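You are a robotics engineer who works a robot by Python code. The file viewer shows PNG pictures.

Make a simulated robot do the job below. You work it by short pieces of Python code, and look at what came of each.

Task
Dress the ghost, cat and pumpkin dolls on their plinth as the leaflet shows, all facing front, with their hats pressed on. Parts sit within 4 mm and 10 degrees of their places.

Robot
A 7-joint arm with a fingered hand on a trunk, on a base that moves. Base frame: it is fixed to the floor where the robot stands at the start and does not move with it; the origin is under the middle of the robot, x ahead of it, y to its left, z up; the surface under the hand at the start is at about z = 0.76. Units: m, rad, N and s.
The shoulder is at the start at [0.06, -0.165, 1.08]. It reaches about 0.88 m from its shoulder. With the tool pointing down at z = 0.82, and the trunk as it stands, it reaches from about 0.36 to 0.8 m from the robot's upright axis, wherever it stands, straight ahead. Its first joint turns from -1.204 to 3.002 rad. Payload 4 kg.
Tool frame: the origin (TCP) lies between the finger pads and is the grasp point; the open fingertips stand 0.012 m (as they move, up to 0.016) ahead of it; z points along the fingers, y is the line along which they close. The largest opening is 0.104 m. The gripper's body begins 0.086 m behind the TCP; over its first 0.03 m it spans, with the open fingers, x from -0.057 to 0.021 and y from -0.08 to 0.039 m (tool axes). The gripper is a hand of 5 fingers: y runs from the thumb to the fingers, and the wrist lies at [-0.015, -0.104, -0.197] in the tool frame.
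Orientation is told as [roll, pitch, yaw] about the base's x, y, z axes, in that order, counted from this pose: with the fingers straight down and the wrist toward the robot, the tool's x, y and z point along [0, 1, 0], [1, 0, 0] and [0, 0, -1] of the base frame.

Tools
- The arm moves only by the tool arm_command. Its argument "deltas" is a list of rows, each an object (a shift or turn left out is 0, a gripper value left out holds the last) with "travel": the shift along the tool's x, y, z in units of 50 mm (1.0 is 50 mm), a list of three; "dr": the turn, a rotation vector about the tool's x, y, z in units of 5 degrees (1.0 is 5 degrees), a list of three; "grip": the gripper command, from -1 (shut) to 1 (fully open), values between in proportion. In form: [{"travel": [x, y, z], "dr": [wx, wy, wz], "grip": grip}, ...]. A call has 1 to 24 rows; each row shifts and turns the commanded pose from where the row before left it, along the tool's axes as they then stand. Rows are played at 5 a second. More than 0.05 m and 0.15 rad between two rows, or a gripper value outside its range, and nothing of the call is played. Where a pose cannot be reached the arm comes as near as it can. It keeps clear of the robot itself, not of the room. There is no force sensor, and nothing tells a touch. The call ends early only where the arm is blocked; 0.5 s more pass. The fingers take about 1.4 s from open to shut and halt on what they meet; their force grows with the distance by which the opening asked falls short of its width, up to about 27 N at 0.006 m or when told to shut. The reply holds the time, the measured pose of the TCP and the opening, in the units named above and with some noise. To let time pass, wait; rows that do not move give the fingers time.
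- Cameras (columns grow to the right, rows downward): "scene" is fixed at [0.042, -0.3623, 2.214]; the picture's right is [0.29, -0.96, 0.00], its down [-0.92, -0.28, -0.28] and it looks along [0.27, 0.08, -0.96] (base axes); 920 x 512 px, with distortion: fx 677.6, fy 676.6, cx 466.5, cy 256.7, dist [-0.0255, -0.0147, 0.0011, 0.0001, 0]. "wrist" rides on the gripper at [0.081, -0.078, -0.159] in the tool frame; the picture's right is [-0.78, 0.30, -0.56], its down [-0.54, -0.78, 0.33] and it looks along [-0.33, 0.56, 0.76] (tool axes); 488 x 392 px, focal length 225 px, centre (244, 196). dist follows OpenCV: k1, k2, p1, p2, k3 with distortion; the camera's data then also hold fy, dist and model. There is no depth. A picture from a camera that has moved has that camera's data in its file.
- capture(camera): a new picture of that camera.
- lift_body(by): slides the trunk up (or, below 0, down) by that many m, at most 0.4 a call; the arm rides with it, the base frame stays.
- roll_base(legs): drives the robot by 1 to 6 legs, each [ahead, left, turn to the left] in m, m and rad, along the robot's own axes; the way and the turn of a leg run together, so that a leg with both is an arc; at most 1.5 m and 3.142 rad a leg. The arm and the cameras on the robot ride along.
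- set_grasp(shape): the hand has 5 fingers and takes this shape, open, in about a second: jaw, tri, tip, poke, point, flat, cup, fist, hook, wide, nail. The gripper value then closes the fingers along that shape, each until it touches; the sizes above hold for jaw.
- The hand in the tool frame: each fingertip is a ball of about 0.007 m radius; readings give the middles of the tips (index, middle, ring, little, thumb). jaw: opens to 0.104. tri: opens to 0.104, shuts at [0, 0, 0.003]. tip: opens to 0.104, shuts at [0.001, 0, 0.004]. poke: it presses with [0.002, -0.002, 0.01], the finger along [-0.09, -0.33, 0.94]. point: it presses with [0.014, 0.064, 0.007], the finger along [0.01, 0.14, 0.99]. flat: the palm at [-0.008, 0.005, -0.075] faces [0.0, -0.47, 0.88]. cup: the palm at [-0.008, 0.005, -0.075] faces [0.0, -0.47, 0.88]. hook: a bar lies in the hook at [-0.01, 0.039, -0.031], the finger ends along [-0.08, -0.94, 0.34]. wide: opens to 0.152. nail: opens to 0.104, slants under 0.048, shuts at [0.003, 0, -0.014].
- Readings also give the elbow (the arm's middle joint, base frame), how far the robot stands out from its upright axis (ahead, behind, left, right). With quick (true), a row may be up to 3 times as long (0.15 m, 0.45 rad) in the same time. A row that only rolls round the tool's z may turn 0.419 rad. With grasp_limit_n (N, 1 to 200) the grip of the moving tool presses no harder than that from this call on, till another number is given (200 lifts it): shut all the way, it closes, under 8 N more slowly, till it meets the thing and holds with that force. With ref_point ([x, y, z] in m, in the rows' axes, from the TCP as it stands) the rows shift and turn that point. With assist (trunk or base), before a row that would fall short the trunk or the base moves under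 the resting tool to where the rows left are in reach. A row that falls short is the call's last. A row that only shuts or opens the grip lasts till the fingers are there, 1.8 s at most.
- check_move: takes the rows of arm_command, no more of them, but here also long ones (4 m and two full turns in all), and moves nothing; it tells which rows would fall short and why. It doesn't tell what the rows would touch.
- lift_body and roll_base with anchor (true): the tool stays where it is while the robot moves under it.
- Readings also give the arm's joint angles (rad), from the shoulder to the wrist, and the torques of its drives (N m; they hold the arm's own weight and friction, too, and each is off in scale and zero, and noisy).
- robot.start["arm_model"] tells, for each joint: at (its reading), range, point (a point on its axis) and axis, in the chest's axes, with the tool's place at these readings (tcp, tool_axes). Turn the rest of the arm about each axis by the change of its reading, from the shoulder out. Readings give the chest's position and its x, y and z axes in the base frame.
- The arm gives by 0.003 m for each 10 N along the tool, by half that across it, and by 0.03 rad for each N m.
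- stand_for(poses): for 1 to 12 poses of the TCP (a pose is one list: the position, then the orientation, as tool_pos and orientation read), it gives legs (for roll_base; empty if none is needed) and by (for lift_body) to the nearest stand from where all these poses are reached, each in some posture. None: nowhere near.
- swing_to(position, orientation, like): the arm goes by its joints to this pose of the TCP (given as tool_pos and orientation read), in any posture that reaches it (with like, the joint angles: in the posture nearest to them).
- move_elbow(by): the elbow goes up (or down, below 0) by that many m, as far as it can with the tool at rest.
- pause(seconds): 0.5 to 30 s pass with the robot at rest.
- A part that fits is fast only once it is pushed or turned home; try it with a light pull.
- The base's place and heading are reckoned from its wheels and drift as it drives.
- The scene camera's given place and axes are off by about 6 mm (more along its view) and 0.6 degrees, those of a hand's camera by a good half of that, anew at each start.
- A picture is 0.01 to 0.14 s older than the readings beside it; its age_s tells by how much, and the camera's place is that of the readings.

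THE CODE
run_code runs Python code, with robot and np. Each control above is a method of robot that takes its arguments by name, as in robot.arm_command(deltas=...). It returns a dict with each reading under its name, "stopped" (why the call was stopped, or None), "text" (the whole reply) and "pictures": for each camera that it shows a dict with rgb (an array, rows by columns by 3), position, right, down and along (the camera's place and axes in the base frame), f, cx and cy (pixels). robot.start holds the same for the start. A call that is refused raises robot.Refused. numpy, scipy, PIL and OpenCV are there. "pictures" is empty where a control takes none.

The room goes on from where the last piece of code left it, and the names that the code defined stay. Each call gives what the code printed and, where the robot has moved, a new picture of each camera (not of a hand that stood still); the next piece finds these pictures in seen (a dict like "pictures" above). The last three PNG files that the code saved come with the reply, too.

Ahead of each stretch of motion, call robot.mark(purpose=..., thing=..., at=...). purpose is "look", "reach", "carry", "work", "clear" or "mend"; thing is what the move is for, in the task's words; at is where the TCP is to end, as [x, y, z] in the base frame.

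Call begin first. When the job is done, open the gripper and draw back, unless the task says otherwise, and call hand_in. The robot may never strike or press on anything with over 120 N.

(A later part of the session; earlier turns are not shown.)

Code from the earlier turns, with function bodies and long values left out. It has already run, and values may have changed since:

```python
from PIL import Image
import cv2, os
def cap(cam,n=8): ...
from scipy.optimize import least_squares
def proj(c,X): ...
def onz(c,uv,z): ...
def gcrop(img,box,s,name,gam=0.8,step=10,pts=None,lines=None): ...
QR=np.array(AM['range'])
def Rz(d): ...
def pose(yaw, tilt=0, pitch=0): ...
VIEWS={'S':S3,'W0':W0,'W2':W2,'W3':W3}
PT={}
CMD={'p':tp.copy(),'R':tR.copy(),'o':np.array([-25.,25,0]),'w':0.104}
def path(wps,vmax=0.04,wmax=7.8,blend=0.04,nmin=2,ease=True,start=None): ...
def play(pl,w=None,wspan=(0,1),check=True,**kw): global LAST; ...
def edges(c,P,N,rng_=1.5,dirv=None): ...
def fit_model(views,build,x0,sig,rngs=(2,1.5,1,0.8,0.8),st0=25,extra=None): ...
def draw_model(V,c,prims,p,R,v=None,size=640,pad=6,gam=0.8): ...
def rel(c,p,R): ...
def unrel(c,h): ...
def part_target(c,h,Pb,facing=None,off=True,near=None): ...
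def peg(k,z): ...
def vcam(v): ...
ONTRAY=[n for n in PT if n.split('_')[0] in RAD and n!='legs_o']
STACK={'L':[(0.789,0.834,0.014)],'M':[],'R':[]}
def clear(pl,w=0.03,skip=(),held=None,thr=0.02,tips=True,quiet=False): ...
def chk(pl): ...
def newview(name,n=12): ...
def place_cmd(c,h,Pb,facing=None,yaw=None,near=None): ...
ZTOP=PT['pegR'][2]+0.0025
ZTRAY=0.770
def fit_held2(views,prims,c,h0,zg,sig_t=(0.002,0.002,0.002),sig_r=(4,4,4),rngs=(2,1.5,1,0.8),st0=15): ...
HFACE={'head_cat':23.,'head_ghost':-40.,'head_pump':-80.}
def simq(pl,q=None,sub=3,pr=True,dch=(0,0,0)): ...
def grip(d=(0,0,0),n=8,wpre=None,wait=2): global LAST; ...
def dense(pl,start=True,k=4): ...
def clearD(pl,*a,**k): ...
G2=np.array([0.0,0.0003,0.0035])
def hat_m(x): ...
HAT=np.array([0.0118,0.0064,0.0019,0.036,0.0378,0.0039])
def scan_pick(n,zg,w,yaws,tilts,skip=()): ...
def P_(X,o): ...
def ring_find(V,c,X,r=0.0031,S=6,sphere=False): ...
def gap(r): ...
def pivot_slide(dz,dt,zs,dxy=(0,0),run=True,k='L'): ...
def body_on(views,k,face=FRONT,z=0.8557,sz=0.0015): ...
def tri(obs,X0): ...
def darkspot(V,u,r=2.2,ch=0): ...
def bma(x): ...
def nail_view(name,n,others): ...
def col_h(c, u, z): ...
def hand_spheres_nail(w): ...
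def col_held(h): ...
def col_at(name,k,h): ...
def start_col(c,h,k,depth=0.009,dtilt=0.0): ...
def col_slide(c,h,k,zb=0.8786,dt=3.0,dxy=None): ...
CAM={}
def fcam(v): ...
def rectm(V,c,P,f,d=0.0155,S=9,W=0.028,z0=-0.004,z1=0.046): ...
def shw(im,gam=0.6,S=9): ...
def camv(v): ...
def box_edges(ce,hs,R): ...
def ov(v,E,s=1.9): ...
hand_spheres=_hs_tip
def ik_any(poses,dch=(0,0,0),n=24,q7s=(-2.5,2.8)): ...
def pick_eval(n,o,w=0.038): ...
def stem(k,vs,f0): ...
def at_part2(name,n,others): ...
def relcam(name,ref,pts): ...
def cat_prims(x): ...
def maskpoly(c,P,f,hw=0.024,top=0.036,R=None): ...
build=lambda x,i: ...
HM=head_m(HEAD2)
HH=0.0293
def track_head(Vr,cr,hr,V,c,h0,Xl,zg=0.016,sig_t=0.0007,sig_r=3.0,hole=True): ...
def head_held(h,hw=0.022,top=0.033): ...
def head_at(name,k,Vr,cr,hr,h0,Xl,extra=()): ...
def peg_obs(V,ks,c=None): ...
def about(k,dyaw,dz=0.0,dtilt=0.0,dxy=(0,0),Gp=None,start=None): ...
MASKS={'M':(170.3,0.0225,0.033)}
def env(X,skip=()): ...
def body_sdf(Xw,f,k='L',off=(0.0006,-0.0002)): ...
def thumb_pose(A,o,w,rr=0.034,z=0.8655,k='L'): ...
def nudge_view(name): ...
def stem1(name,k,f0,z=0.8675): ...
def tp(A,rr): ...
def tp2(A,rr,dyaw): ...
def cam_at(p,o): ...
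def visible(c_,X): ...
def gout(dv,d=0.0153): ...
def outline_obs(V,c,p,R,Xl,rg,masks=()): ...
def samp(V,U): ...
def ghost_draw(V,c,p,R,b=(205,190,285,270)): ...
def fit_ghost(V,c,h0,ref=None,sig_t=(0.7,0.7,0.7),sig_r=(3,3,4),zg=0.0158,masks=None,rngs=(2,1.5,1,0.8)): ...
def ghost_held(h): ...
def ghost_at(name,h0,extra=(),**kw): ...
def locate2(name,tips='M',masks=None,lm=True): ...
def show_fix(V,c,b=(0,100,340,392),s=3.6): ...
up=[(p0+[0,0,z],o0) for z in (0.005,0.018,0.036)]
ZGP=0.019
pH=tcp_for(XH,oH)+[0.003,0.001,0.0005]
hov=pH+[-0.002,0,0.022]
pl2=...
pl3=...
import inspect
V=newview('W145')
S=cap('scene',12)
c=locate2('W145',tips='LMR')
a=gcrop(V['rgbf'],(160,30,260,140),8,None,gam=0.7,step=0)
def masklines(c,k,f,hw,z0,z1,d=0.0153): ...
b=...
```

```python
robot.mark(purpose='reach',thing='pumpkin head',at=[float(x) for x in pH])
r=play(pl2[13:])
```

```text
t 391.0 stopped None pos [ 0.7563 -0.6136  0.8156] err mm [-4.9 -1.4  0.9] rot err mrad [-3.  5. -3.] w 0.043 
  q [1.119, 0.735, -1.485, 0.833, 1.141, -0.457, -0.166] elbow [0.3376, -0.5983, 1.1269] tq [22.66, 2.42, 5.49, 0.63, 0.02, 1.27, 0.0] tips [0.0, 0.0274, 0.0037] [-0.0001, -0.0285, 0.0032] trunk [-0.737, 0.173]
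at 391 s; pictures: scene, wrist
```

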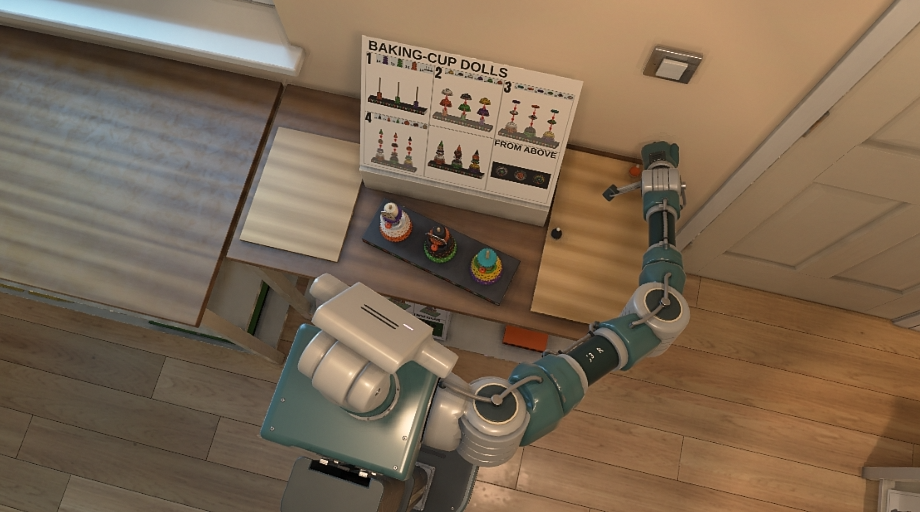

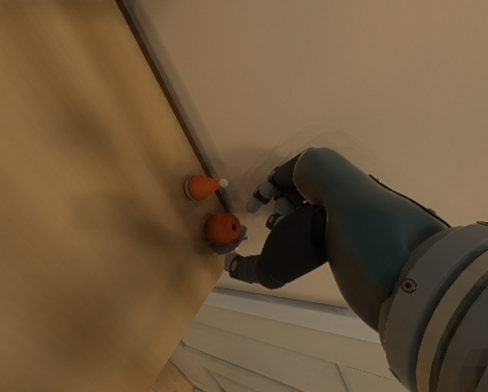

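```python
V,c,X,d=at_part2('W146','head_pump',['hat_o'])
Image.fromarray(cv2.resize(V['rgb'],None,fx=2,fy=2,interpolation=cv2.INTER_CUBIC)).save('a.png')
u=proj(c,X); x0,y0=int(u[0]-55),int(u[1]-50)
gcrop(V['rgbf'],(x0,y0,x0+120,y0+110),8,'b.png',gam=0.65,pts=[u]); print(pH,hov,PT['head_pump'],HM)
```

```text
corr [-0.7 -1.1  0.2 -1.4  0.2 -1.4] tool-cmd [-5.8 -2.  -0.3]
head_pump px [233.8 227.1] at [ 0.761  -0.6142  0.7992] along/across [  4.93  -0.64 -11.98]
[ 0.7632 -0.6122  0.7927] [ 0.7612 -0.6122  0.8147] [ 0.761  -0.6144  0.7992] [('cone', array([0., 0.]), 0, np.float64(0.005135597916649676), np.float64(0.011623905088917977), np.float64(0.013793132158906676), 'sb', 32), ('cone', array([0., 0.]), np.float64(0.005135597916649676), np.float64(0.023260145885522974), np.float64(0.013793132158906676), np.float64(0.013793132158906676), 'stb', 32), ('cone', array([0., 0.]), np.float64(0.023260145885522974), np.float64(0.029326740262836232), np.float64(0.013793132158906676), np.float64(0.010448067642730116), 'ts', 32), ('ring', (0, 0), np.float64(0.029326740262836232), 0.0032)]
at 391 s; pictures: a.png, b.png
```

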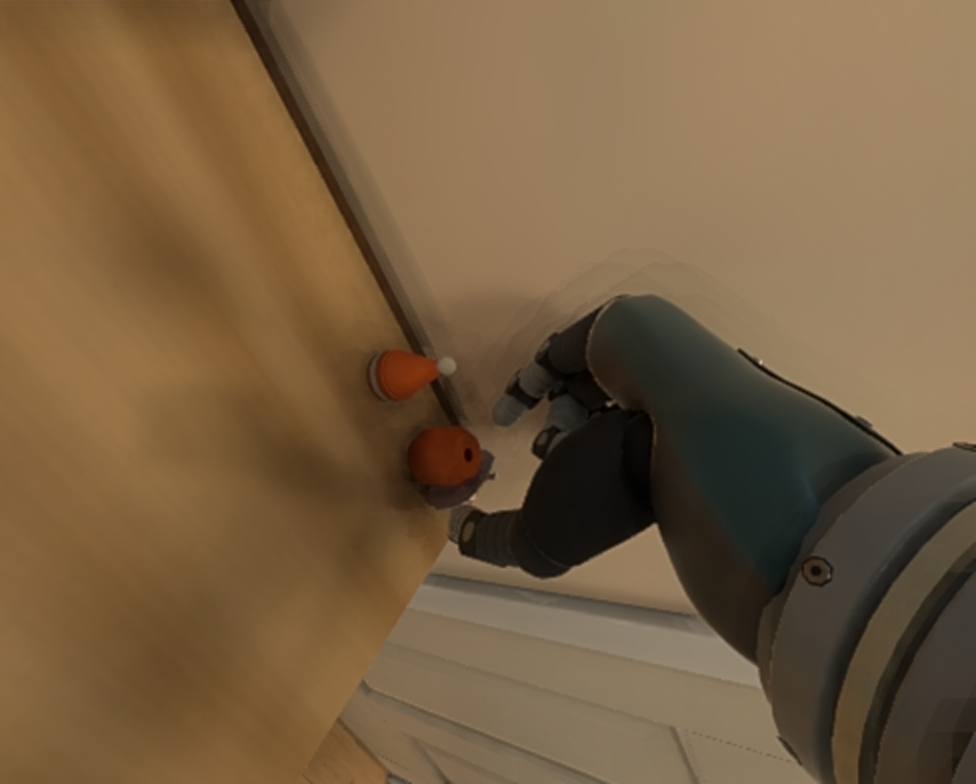

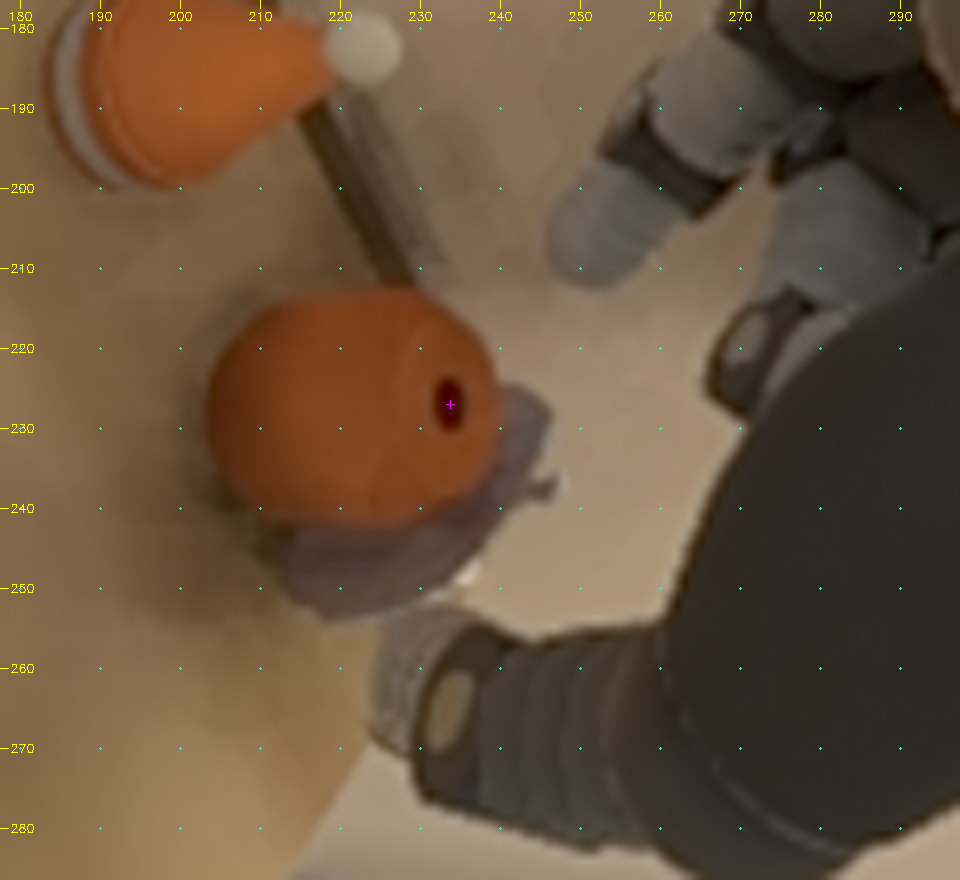

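```python
Pb=np.r_[X[:2],ZTRAY]
Image.fromarray(np.hstack([shw(rectm(V,c,Pb,f)*1.6) for f in (-86,-78,-70)])).save('a.png')
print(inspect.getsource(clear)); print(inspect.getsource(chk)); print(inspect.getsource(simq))
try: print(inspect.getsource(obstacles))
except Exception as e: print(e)
print([ (p.round(3),o.round(1)) for p,o in pl3])
```

```text
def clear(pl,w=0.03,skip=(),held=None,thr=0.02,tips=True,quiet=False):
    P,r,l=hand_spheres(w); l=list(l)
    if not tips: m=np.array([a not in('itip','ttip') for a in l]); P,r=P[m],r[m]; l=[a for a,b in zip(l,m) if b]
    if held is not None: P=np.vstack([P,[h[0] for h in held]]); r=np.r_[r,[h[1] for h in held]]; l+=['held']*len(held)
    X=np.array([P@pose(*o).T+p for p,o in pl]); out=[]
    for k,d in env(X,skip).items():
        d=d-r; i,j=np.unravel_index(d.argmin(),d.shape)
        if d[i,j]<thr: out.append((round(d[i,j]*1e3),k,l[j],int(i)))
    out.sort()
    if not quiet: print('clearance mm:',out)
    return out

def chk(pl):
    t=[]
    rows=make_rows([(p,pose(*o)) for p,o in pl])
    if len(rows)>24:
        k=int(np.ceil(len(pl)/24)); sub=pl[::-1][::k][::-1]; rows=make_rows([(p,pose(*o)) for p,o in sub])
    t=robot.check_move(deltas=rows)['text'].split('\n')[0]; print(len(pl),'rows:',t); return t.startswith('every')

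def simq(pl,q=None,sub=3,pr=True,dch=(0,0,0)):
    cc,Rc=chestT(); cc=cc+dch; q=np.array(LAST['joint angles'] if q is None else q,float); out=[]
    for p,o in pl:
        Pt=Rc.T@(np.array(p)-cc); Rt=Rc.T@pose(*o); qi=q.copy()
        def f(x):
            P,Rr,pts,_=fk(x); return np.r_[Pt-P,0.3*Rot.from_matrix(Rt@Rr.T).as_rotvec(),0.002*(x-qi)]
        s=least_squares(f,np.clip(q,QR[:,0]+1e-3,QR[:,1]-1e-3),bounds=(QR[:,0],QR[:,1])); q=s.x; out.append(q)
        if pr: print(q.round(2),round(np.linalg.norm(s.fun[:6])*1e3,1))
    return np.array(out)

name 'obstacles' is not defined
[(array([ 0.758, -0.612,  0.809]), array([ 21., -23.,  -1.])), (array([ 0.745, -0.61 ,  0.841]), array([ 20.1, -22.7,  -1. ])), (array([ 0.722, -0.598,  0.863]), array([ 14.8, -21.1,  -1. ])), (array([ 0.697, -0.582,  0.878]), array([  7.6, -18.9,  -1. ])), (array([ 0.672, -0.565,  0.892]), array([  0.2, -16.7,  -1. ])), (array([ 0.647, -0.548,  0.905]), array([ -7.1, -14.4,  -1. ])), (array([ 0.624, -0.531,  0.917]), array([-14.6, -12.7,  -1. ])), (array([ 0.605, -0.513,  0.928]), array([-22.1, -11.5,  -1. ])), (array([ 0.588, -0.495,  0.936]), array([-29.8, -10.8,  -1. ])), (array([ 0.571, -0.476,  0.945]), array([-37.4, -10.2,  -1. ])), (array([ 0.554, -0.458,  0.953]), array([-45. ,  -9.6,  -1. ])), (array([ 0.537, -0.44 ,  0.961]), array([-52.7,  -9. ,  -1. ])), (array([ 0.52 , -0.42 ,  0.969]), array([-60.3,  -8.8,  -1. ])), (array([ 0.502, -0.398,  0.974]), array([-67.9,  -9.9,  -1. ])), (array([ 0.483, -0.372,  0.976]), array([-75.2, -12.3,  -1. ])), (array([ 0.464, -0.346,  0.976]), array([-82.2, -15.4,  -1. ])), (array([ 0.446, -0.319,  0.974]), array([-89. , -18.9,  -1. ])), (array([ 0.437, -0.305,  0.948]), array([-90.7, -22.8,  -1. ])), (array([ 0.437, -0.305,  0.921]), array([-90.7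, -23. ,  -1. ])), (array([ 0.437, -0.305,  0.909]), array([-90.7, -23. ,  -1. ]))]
at 391 s; pictures: a.png
```

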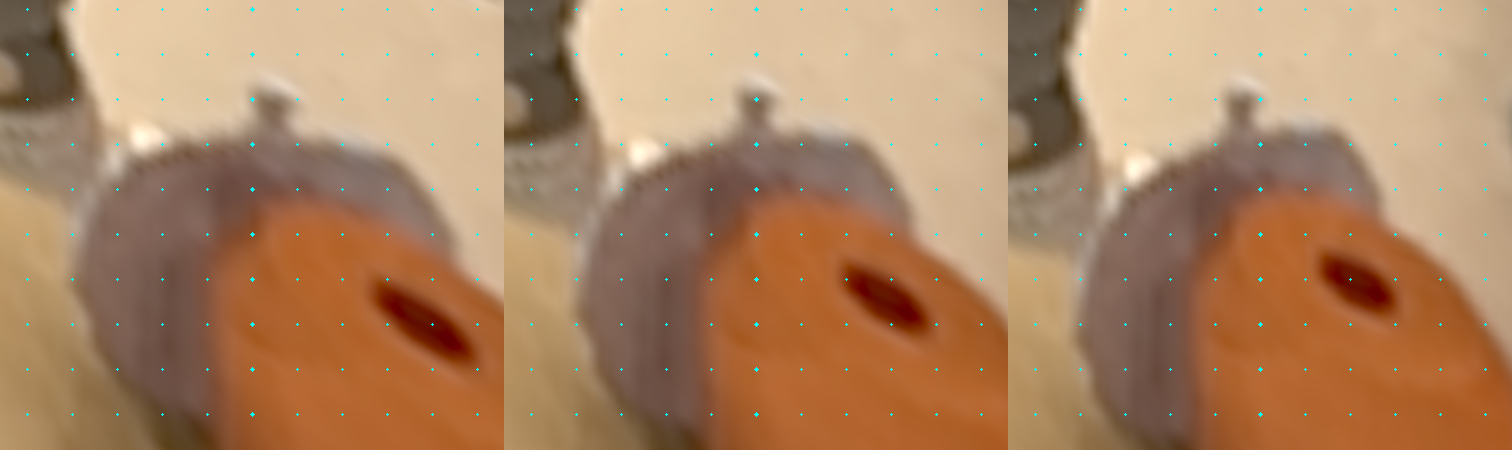

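```python
ims=[]
for d_ in (0.0138,0.0146,0.0155):
    ims.append(np.hstack([shw(rectm(V,c,Pb,f,d=d_)*1.6) for f in (-92,-86,-80)]))
Image.fromarray(np.vstack(ims)).save('a.png')
```

```text
at 391 s; pictures: a.png
```

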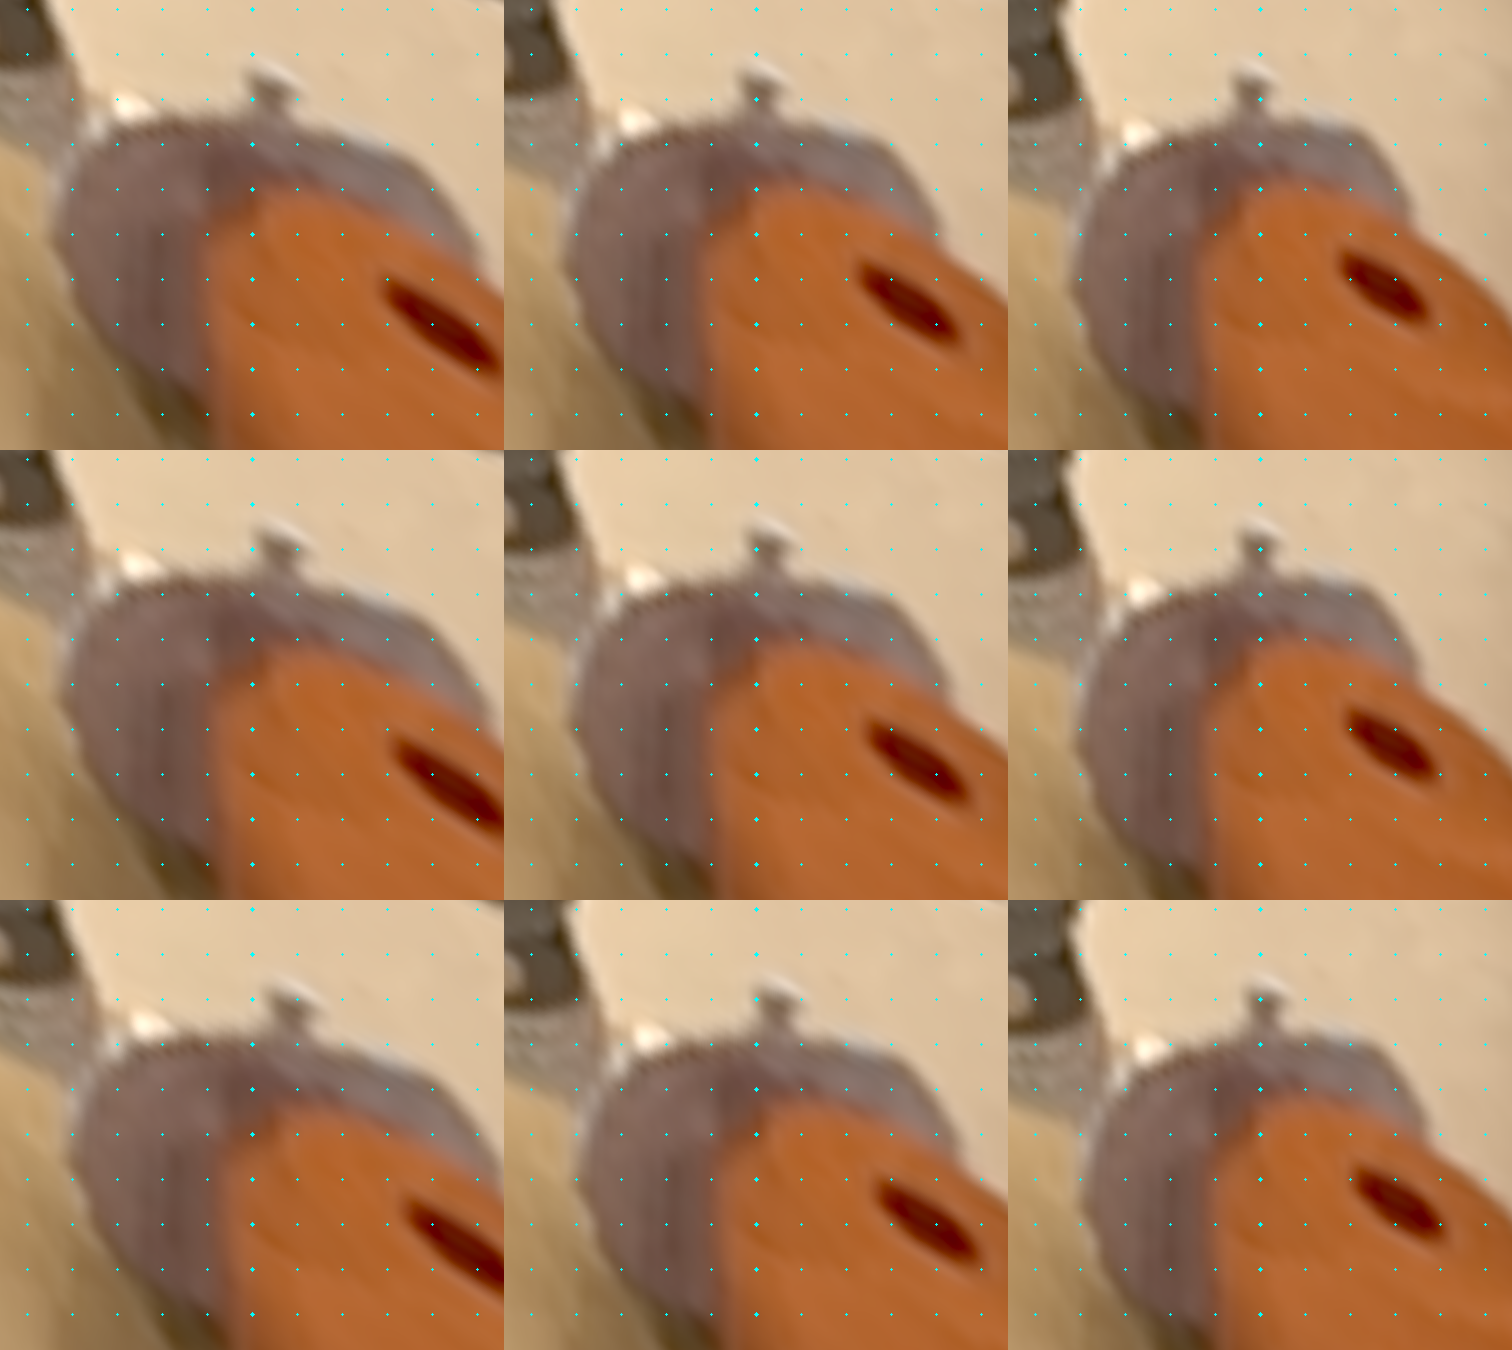

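```python
HFACE['head_pump']=-83.0
def maskpts(P,f):
    t=np.linspace(0,2*np.pi,60); R=Rz(f); L=[]
    for s in (1,0.8,0.6,0.3):
        L+=[P+R@[0.0148,0.0205*s*np.cos(a),0.0165+0.0155*s*np.sin(a)] for a in t]
    L+=[P+R@[0.0148,0,z] for z in (0.033,0.035,0.037)]
    return np.array(L)
Mp=maskpts(Pb,-83)
for yw in (15,18,21):
    o=(yw,-23,-1); p=np.r_[X[:2],ZTRAY+ZGP]-pose(*o)@G2
    for w in (0.042,0.0245):
        P,r_,l=hand_spheres(w); out={}
        for dz in (0,0.005,0.01,0.02):
            W=P@pose(*o).T+p+[0,0,dz]; D=np.linalg.norm(W[:,None]-Mp[None],axis=2).min(1)-r_
            for a,b in zip(l,D): out[a]=min(out.get(a,1),b)
        print(yw,w,sorted([(round(b*1e3,1),a) for a,b in out.items()])[:4])
    clear([(p+[0,0,z],o) for z in (0,0.01,0.02)],0.042,skip=('head_pump',),thr=0.02)
print(ZGP)
```

```text
15 0.042 [(np.float64(5.7), 'ttip'), (np.float64(13.9), 'itip'), (np.float64(14.6), 'curl'), (np.float64(19.8), 'thumb')]
15 0.0245 [(np.float64(4.6), 'ttip'), (np.float64(11.5), 'itip'), (np.float64(14.6), 'curl'), (np.float64(16.9), 'thumb')]
clearance mm: [(2, 'wall', 'index', 0), (10, 'table', 'ttip', 0)]
18 0.042 [(np.float64(4.4), 'ttip'), (np.float64(14.7), 'curl'), (np.float64(15.2), 'itip'), (np.float64(18.8), 'thumb')]
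18 0.0245 [(np.float64(3.6), 'ttip'), (np.float64(12.5), 'itip'), (np.float64(14.7), 'curl'), (np.float64(15.9), 'thumb')]
clearance mm: [(3, 'wall', 'index', 0), (10, 'table', 'ttip', 0), (18, 'hat_o', 'index', 0)]
21 0.042 [(np.float64(3.1), 'ttip'), (np.float64(14.7), 'curl'), (np.float64(16.4), 'itip'), (np.float64(17.7), 'thumb')]
21 0.0245 [(np.float64(2.6), 'ttip'), (np.float64(13.4), 'itip'), (np.float64(14.7), 'curl'), (np.float64(14.9), 'thumb')]
clearance mm: [(5, 'wall', 'index', 0), (10, 'table', 'ttip', 0), (17, 'hat_o', 'index', 0)]
0.019
at 391 s; pictures: none, as the robot has not moved
```

```python
oH=np.array([18.,-23,-1]); pT=np.r_[X[:2],ZTRAY+ZGP]-pose(*oH)@G2; pH=pT-np.array([-0.0047,-0.0014,-0.0003])
robot.mark(purpose='reach',thing='pumpkin head',at=[float(x) for x in pH])
pl=[(np.r_[CMD['p'][:2]*0.25+pH[:2]*0.75,CMD['p'][2]-0.004],CMD['o']*0.3+oH*0.7),(pH+[0,0,0.010],oH),(pH+[0,0,0.003],oH),(pH,oH)]
print((pH-CMD['p'])*1e3); r=play(pl)
```

```text
[  3.7535   0.6032 -22.2   ]
t 392.8 stopped None pos [ 0.7604 -0.613   0.7919] err mm [-4.6 -1.4 -0.6] rot err mrad [-11.   5.  -5.] w 0.043 
  q [1.091, 0.661, -1.482, 0.723, 1.096, -0.431, -0.11] elbow [0.3453, -0.5766, 1.1146] tq [23.75, 3.15, 4.73, 1.26, -0.15, 0.99, 0.08] tips [0.0, 0.0274, 0.0037] [-0.0001, -0.0285, 0.0032] trunk [-0.737, 0.173]
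at 393 s; pictures: scene, wrist
```

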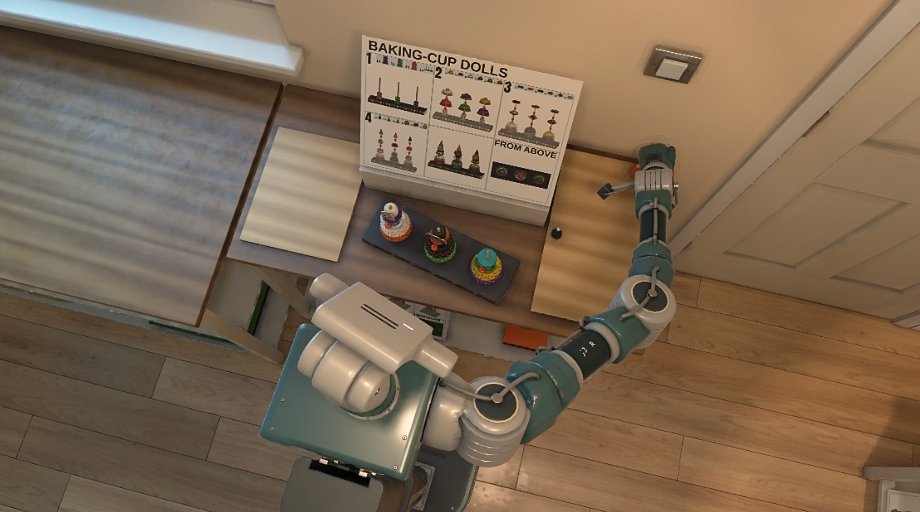

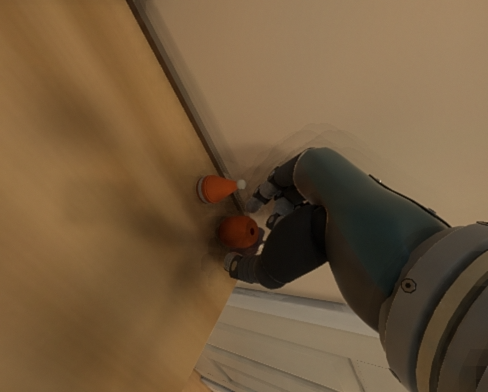

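```python
V,c,X,d=at_part2('W147','head_pump',['hat_o'])
u=proj(c,X); x0,y0=int(u[0]-65),int(u[1]-50)
gcrop(V['rgbf'],(x0,y0,x0+120,y0+110),8,'b.png',gam=0.65,pts=[u])
```

```text
corr [-1.1 -1.  -0.6 -0.   1.6 -1.1] tool-cmd [-4.7 -1.3 -0.2]
head_pump px [251.9 231.1] at [ 0.761  -0.6144  0.7992] along/across [-0.04 -0.26 10.1 ]
at 393 s; pictures: b.png
```

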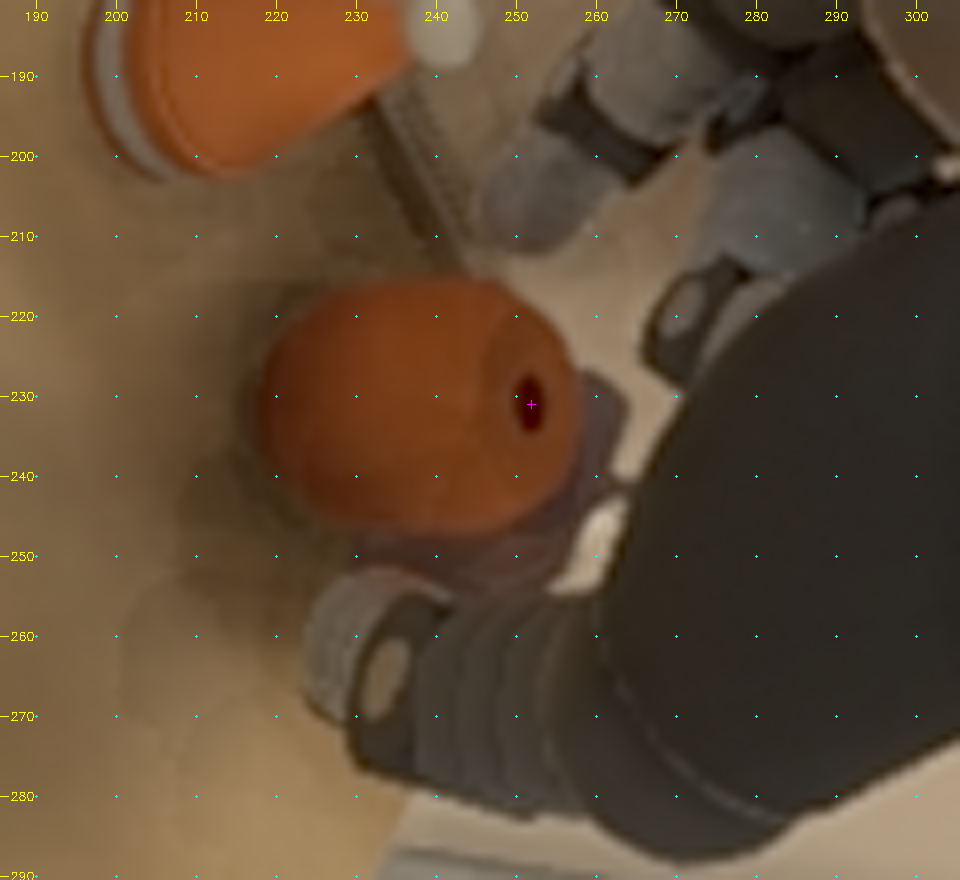

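```python
Vr0,cr0=V,c; hP0=rel(c,np.r_[X[:2],ZTRAY],Rz(-83))
r=grip((0,0,0),6); print(gap())
```

```text
t 394.9 stopped None pos [ 0.7605 -0.6127  0.7918] err mm [-4.5 -1.1 -0.7] rot err mrad [-11.   5.  -5.] w 0.0249 
  q [1.091, 0.66, -1.482, 0.723, 1.096, -0.431, -0.11] elbow [0.3453, -0.5766, 1.1146] tq [23.41, 2.92, 4.91, 0.87, -0.08, 1.1, 0.05] tips [-0.0007, 0.02, 0.0043] [-0.0002, -0.0195, 0.0034] trunk [-0.737, 0.173]
Traceback (most recent call last):
  File "code425", line 2, in <module>
    r=grip((0,0,0),6); print(gap())
                             ~~~^^
TypeError: gap() missing 1 required positional argument: 'r'
at 395 s; pictures: scene, wrist
```

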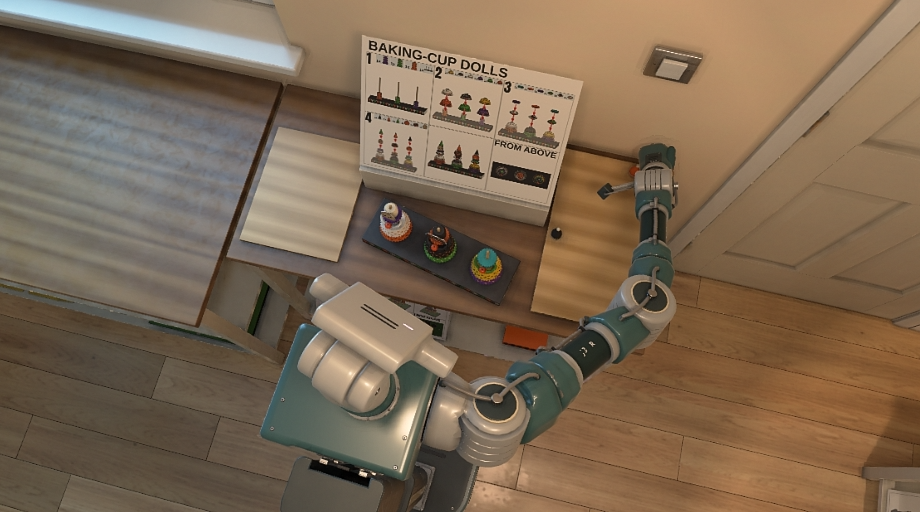

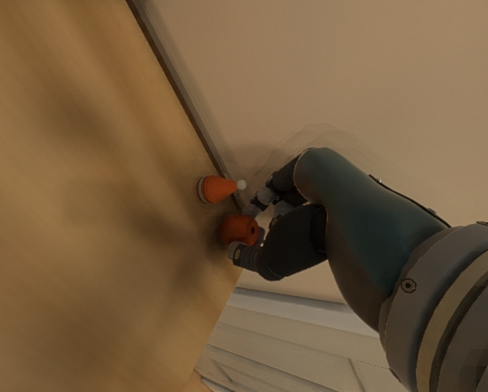

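```python
V=newview('W148'); c=relcam('W148','W147',[PT['hat_o']]) if False else None
V,c,X2,d=at_part2('W148','head_pump',['hat_o'])
u=proj(c,X2); x0,y0=int(u[0]-65),int(u[1]-50)
gcrop(V['rgbf'],(x0,y0,x0+120,y0+110),8,'b.png',gam=0.65,pts=[u])
```

```text
corr [-2.3 -0.6  0.1  0.1  1.6 -3.3] tool-cmd [-6.1 -0.9  0.4]
head_pump px [252.4 229.9] at [ 0.7615 -0.6143  0.7992] along/across [ 1.72 -1.15  9.54]
at 395 s; pictures: b.png
```

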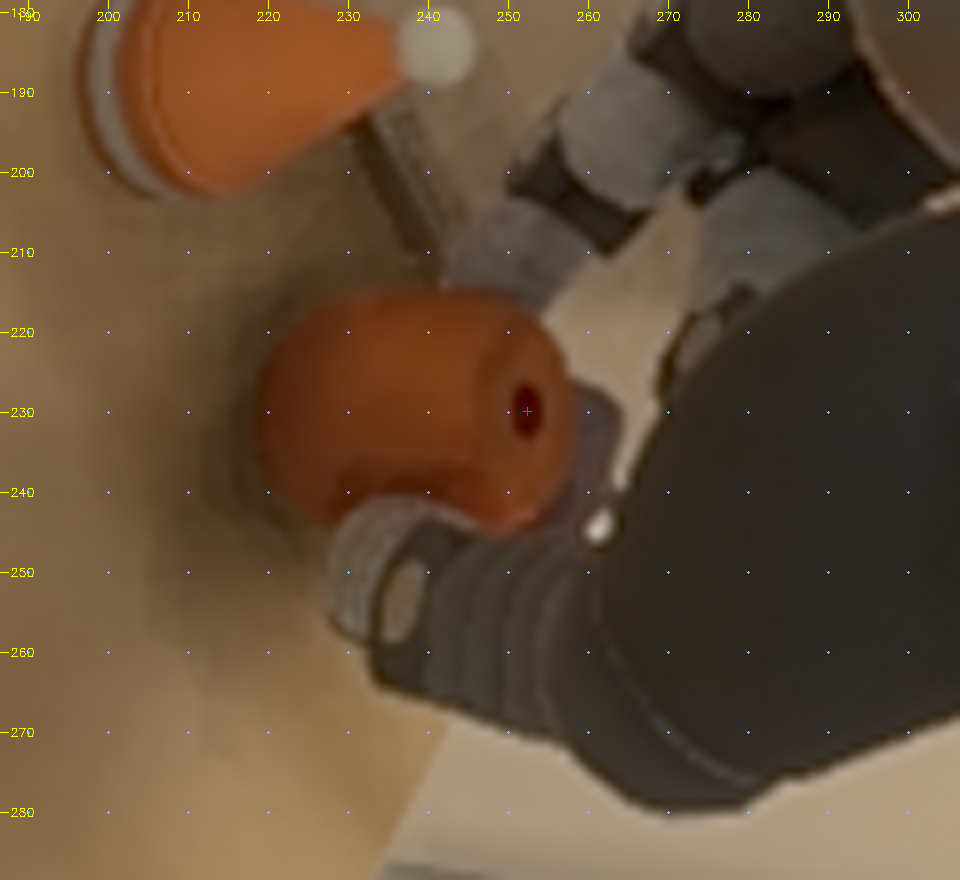

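```python
c=dict(cr0); CAM['W148']=c
u=ring_find(V,c,PT['head_pump']+[0.001,0,0],0.0031,3); X2=onz(c,u,PT['head_pump'][2]); print(X2,((X2-X)@Rz(18)*1e3).round(2))
hP=rel(c,np.r_[X2[:2],ZTRAY],Rz(-83))
thumbm=np.array([(225,240),(245,238),(262,236),(262,300),(225,300)]); idxm=np.array([(238,200),(262,200),(262,222),(250,216),(238,216)]); maskm=np.array([(254,222),(270,222),(270,250),(250,250)])
h1,im=fit_held2([(V,c,[thumbm,maskm])],HM,c,hP,ZGP,sig_t=(0.001,0.001,0.0003),sig_r=(1.5,1.5,0.1))
Pb2=unrel(c,h1)[0]
Image.fromarray(im).save('a.png')
Image.fromarray(np.hstack([shw(rectm(Vr0,cr0,np.r_[X[:2],ZTRAY],-83,d=0.0146)*1.8)]+[shw(rectm(V,c,Pb2,f,d=0.0146)*1.8) for f in (-83,-80)])).save('b.png')
pR,oR=place_cmd(c,hP,peg('R',ZTOP+0.012),facing=170.3,near=-90); print(pR,oR)
```

```text
[ 0.7623 -0.6141  0.7992] [ 1.28 -0.08  0.  ]
held shift mm [-0.19  0.06 -0.02] rot deg [ 0.49  0.22 -0.  ] sd [0.37 0.3  0.27] [0.95 0.93 0.1 ] res 0.05
  axis [ 0.0039 -0.0086  1.    ] facing -83.0 bottom [ 0.762  -0.6139  0.77  ]
[ 0.4372 -0.3034  0.9609] [-88.7415 -23.2949  -0.456 ]
at 395 s; pictures: a.png, b.png
```

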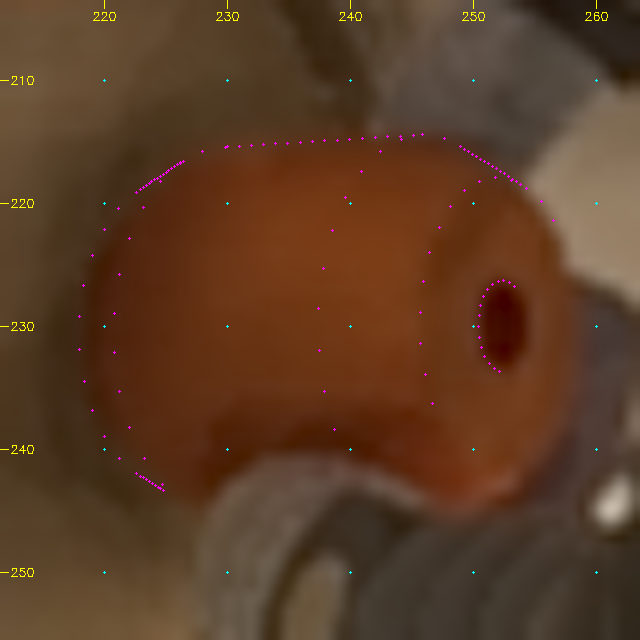

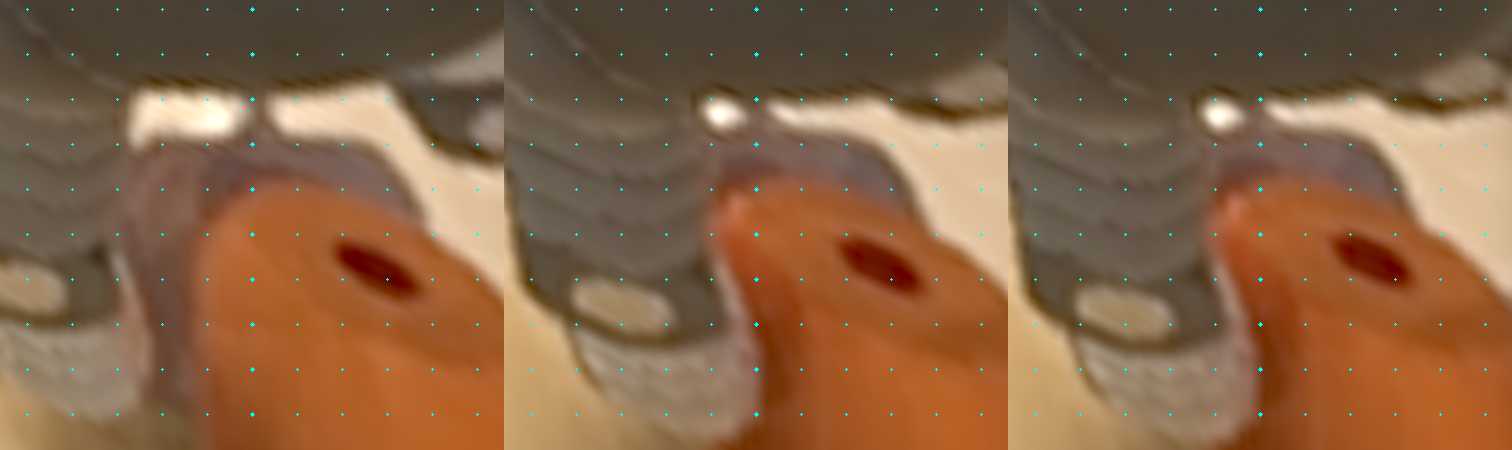

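```python
def pump_outline(a,b,z0,e,th):
    return np.c_[a*np.sign(np.cos(th))*np.abs(np.cos(th))**e, z0+b*np.sign(np.sin(th))*np.abs(np.sin(th))**e]
def pump_edge(V,c,P,Rh,f,sh,d,th,rg=1.5):
    yz=pump_outline(*sh,th); R=Rh@Rz(f); Xw=P+np.c_[np.full(len(yz),d),yz]@R.T; U=proj(c,Xw); return U
def nrm(U):
    T=np.gradient(U,axis=0); N=np.c_[T[:,1],-T[:,0]]; return N/np.linalg.norm(N,axis=1)[:,None]
V6,c6=VIEWS['W146'],CAM['W146']; P6=np.r_[onz(c6,np.array([233.8,227.1]),0.7992)[:2],ZTRAY]
TH=[np.radians(np.linspace(18,78,20)),np.radians(np.linspace(102,215,30))]
sh=np.array([0.0207,0.0155,0.017,0.85]); f=-85.
for rg in (2,1.5,1,1):
    D=[]
    for th in TH:
        U=pump_edge(V6,c6,P6,np.eye(3),f,sh,0.0146,th); N=nrm(U); E,st=edges(V6,U,N,rg); D.append((E,N,np.clip((st-3)/12,0,1)))
    def F(x): return np.concatenate([w*((pump_edge(V6,c6,P6,np.eye(3),x[0],x[1:5]*[1e-3,1e-3,1e-3,1],x[5]*1e-3,th)-E)*N).sum(1)/0.3 for th,(E,N,w) in zip(TH,D)]+[[(x[5]-14.8)/0.4,(x[4]-0.9)/0.15]])
    s=least_squares(F,np.r_[f,sh[:3]*1e3,sh[3],14.6],loss='soft_l1'); f=s.x[0]; sh=s.x[1:5]*[1e-3,1e-3,1e-3,1]; dd=s.x[5]*1e-3
print(s.x.round(2),np.sqrt(np.diag(np.linalg.inv(s.jac.T@s.jac))).round(2))
L=[pump_edge(V6,c6,P6,np.eye(3),f,sh,dd,th) for th in TH]
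ims=[gcrop(V6['rgbf'],(200,205,260,265),10,None,gam=0.6,lines=L,step=0)]
PSH=(sh.copy(),dd)
def pump_face(V,c,P,f0,th=np.radians(np.linspace(25,75,20)),Rh=np.eye(3)):
    f=f0
    for rg in (2,1.2,0.8):
        U=pump_edge(V,c,P,Rh,f,PSH[0],PSH[1],th); N=nrm(U); E,st=edges(V,U,N,rg); w=np.clip((st-3)/12,0,1)
        s=least_squares(lambda x:w*((pump_edge(V,c,P,Rh,x[0],PSH[0],PSH[1],th)-E)*N).sum(1)/0.3,[f],loss='soft_l1'); f=s.x[0]
    return f,pump_edge(V,c,P,Rh,f,PSH[0],PSH[1],th)
for Vv,cc,P in ((Vr0,cr0,np.r_[X[:2],ZTRAY]),(V,c,np.r_[X2[:2],ZTRAY])):
    ff,U=pump_face(Vv,cc,P,f); print(ff); ims.append(gcrop(Vv['rgbf'],(220,205,280,265),10,None,gam=0.6,lines=[U],step=0))
Image.fromarray(np.hstack(ims)).save('a.png')
```

```text
[-85.51  20.12  15.48  16.75   0.75  14.26] [0.74 0.24 0.47 0.36 0.04 0.12]
-84.99176421929903
-86.08959829458901
at 395 s; pictures: a.png
```

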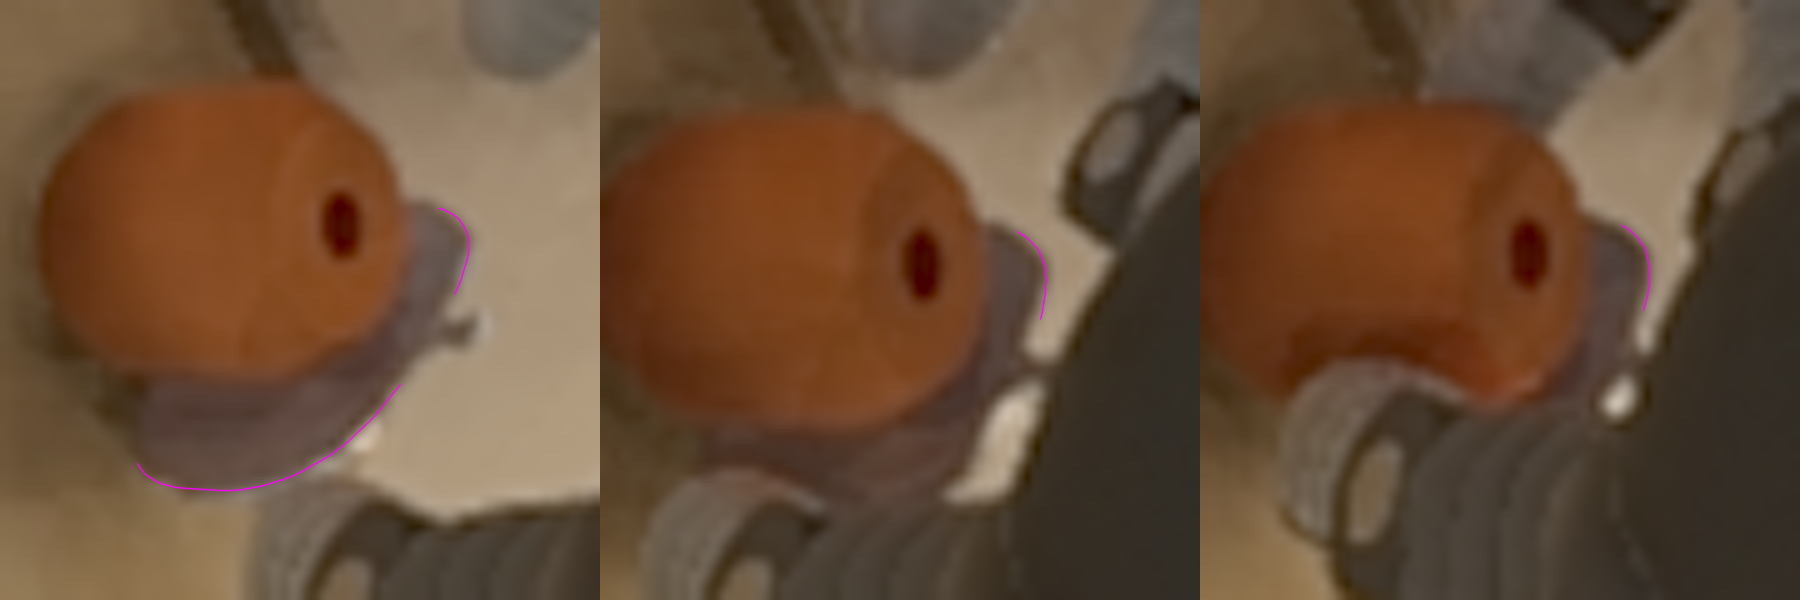

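```python
hP=rel(c,np.r_[X2[:2],ZTRAY],Rz(-86)); VrP,crP,hrP=V,c,hP
pR,oR=place_cmd(c,hP,peg('R',ZTOP+0.012),facing=170.3,near=-90); pR=pR+[0.001,-0.0005,0.001]; print(pR,oR)
p0=CMD['p'].copy()
pl3=path([(p0+[-0.004,0,0.05],CMD['o']),((0.62,-0.53,0.92),(-15,-12,-1)),((0.51,-0.41,0.975),(-62,-9,-1)),(pR+[0.002,-0.003,0.014],oR),(pR,oR)],vmax=0.036,blend=0.04)
for p,o in pl3: print(p.round(3),o.round(1))
clearD(pl3,0.0245,skip=('head_pump',),held=head_held(hP,0.0205,0.036),thr=0.03); chk(pl3); q=simq(pl3,pr=False); print(q.min(0).round(2),q.max(0).round(2),QR.T.round(2))
```

```text
[ 0.4381 -0.3038  0.9619] [-85.7415 -23.2949  -0.456 ]
[ 0.764 -0.612  0.81 ] [ 18. -23.  -1.]
[ 0.753 -0.607  0.841] [ 16.1 -22.4  -1. ]
[ 0.728 -0.593  0.86 ] [ 10.4 -20.5  -1. ]
[ 0.701 -0.577  0.875] [  4.1 -18.4  -1. ]
[ 0.675 -0.562  0.89 ] [ -2.2 -16.3  -1. ]
[ 0.648 -0.546  0.905] [ -8.5 -14.2  -1. ]
[ 0.622 -0.528  0.918] [-15.6 -12.5  -1. ]
[ 0.601 -0.509  0.929] [-23.  -11.5  -1. ]
[ 0.584 -0.49   0.938] [-30.5 -11.   -1. ]
[ 0.566 -0.471  0.947] [-37.9 -10.5  -1. ]
[ 0.549 -0.452  0.956] [-45.4 -10.1  -1. ]
[ 0.531 -0.433  0.964] [-52.9  -9.6  -1. ]
[ 0.513 -0.412  0.971] [-60.3 -10.2  -1. ]
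[ 0.494 -0.386  0.975] [-67.4 -12.4  -0.9]
[ 0.475 -0.358  0.975] [-73.9 -16.1  -0.7]
[ 0.456 -0.331  0.976] [-80.2 -20.   -0.6]
[ 0.441 -0.308  0.972] [-85.2 -23.   -0.5]
[ 0.438 -0.304  0.962] [-85.7 -23.3  -0.5]
clearance mm: [(-4, 'table', 'held', 0), (2, 'wall', 'index', 0), (9, 'pegR', 'held', 72), (18, 'hat_o', 'held', 1)]
18 rows: every row is in reach
[ 1.11  0.37 -1.89  0.76  0.6  -2.01 -0.13] [ 1.64  1.02 -1.29  2.    1.72 -0.45  2.77] [[-1.15 -0.4  -2.57  0.03 -2.86 -2.01 -3.  ]
 [ 2.97  2.57  2.57  2.51  2.86  2.01  3.  ]]
at 395 s; pictures: scene, wrist
```

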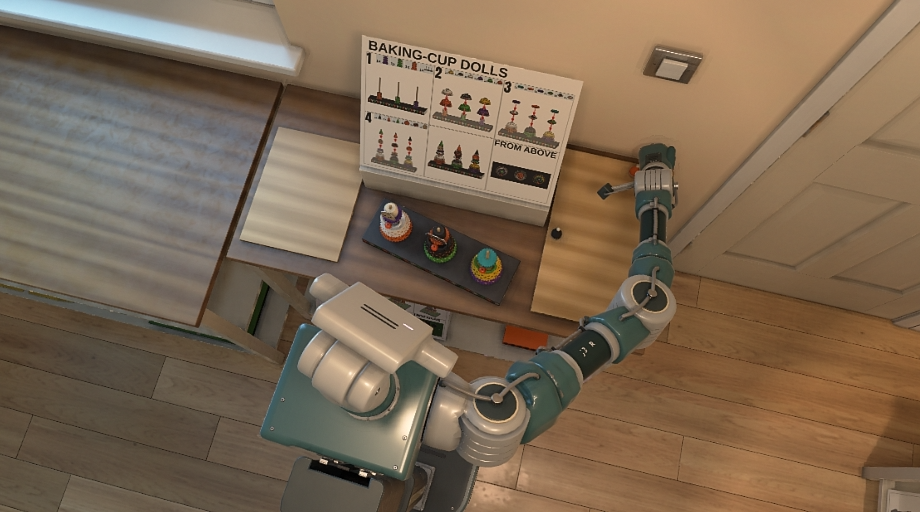

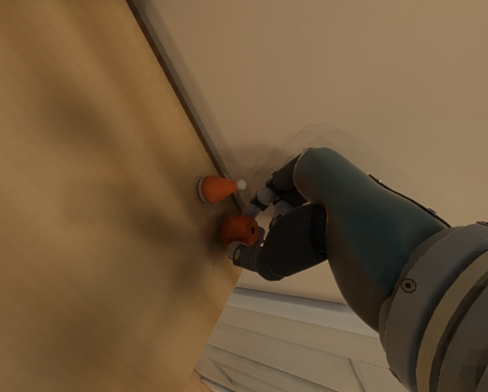

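```python
chk(pl3+[(pR-[0,0,z],oR) for z in (0.012,0.03,0.052)])
robot.mark(purpose='carry',thing='pumpkin head',at=[float(x) for x in pR-[0,0,0.051]])
r=play([(p0+[-0.0003,0,0.006],CMD['o'].copy())]+pl3); del ONTRAY['head_pump']
```

```text
21 rows: every row is in reach
t 399.9 stopped None pos [ 0.4386 -0.3015  0.9609] err mm [ 0.5  2.3 -1. ] rot err mrad [-7.  7. -6.] w 0.0261 
  q [1.7, 0.314, -2.011, 1.759, 1.796, -1.901, 2.756] elbow [0.4239, -0.4743, 1.2755] tq [20.54, 0.03, 6.47, -0.51, 0.31, -1.01, 0.05] tips [-0.0007, 0.02, 0.0043] [-0.0002, -0.0179, 0.0015] trunk [-0.737, 0.173]
Traceback (most recent call last):
  File "code430", line 3, in <module>
    r=play([(p0+[-0.0003,0,0.006],CMD['o'].copy())]+pl3); del ONTRAY['head_pump']
                                                              ~~~~~~^^^^^^^^^^^^^
TypeError: list indices must be integers or slices, not str
at 400 s; pictures: scene, wrist
```

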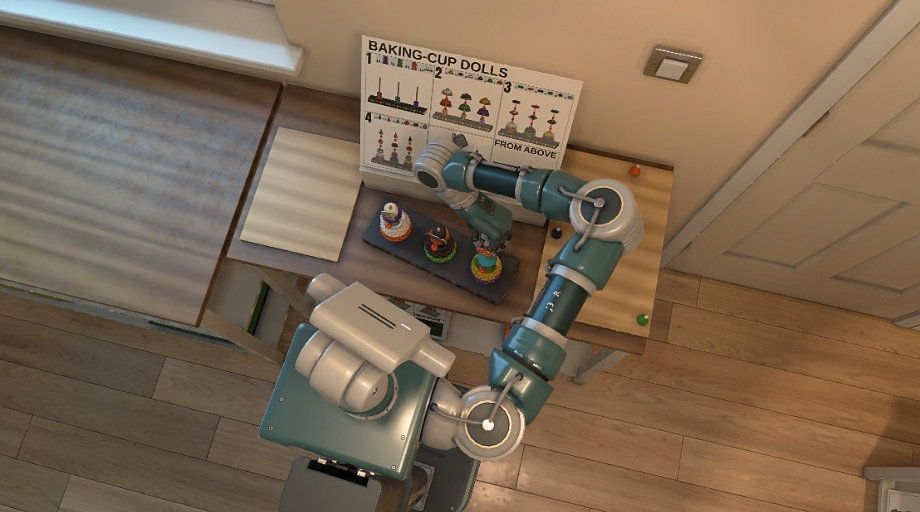

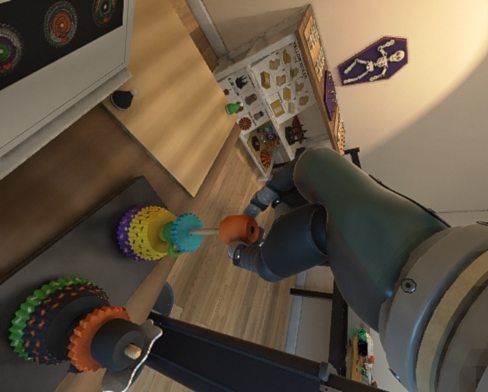

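```python
V=newview('W149'); Image.fromarray(cv2.resize(V['rgb'],None,fx=2,fy=2,interpolation=cv2.INTER_CUBIC)).save('a.png')
gcrop(V['rgbf'],(170,180,290,290),8,'b.png',gam=0.65)
```

```text
at 400 s; pictures: a.png, b.png
```

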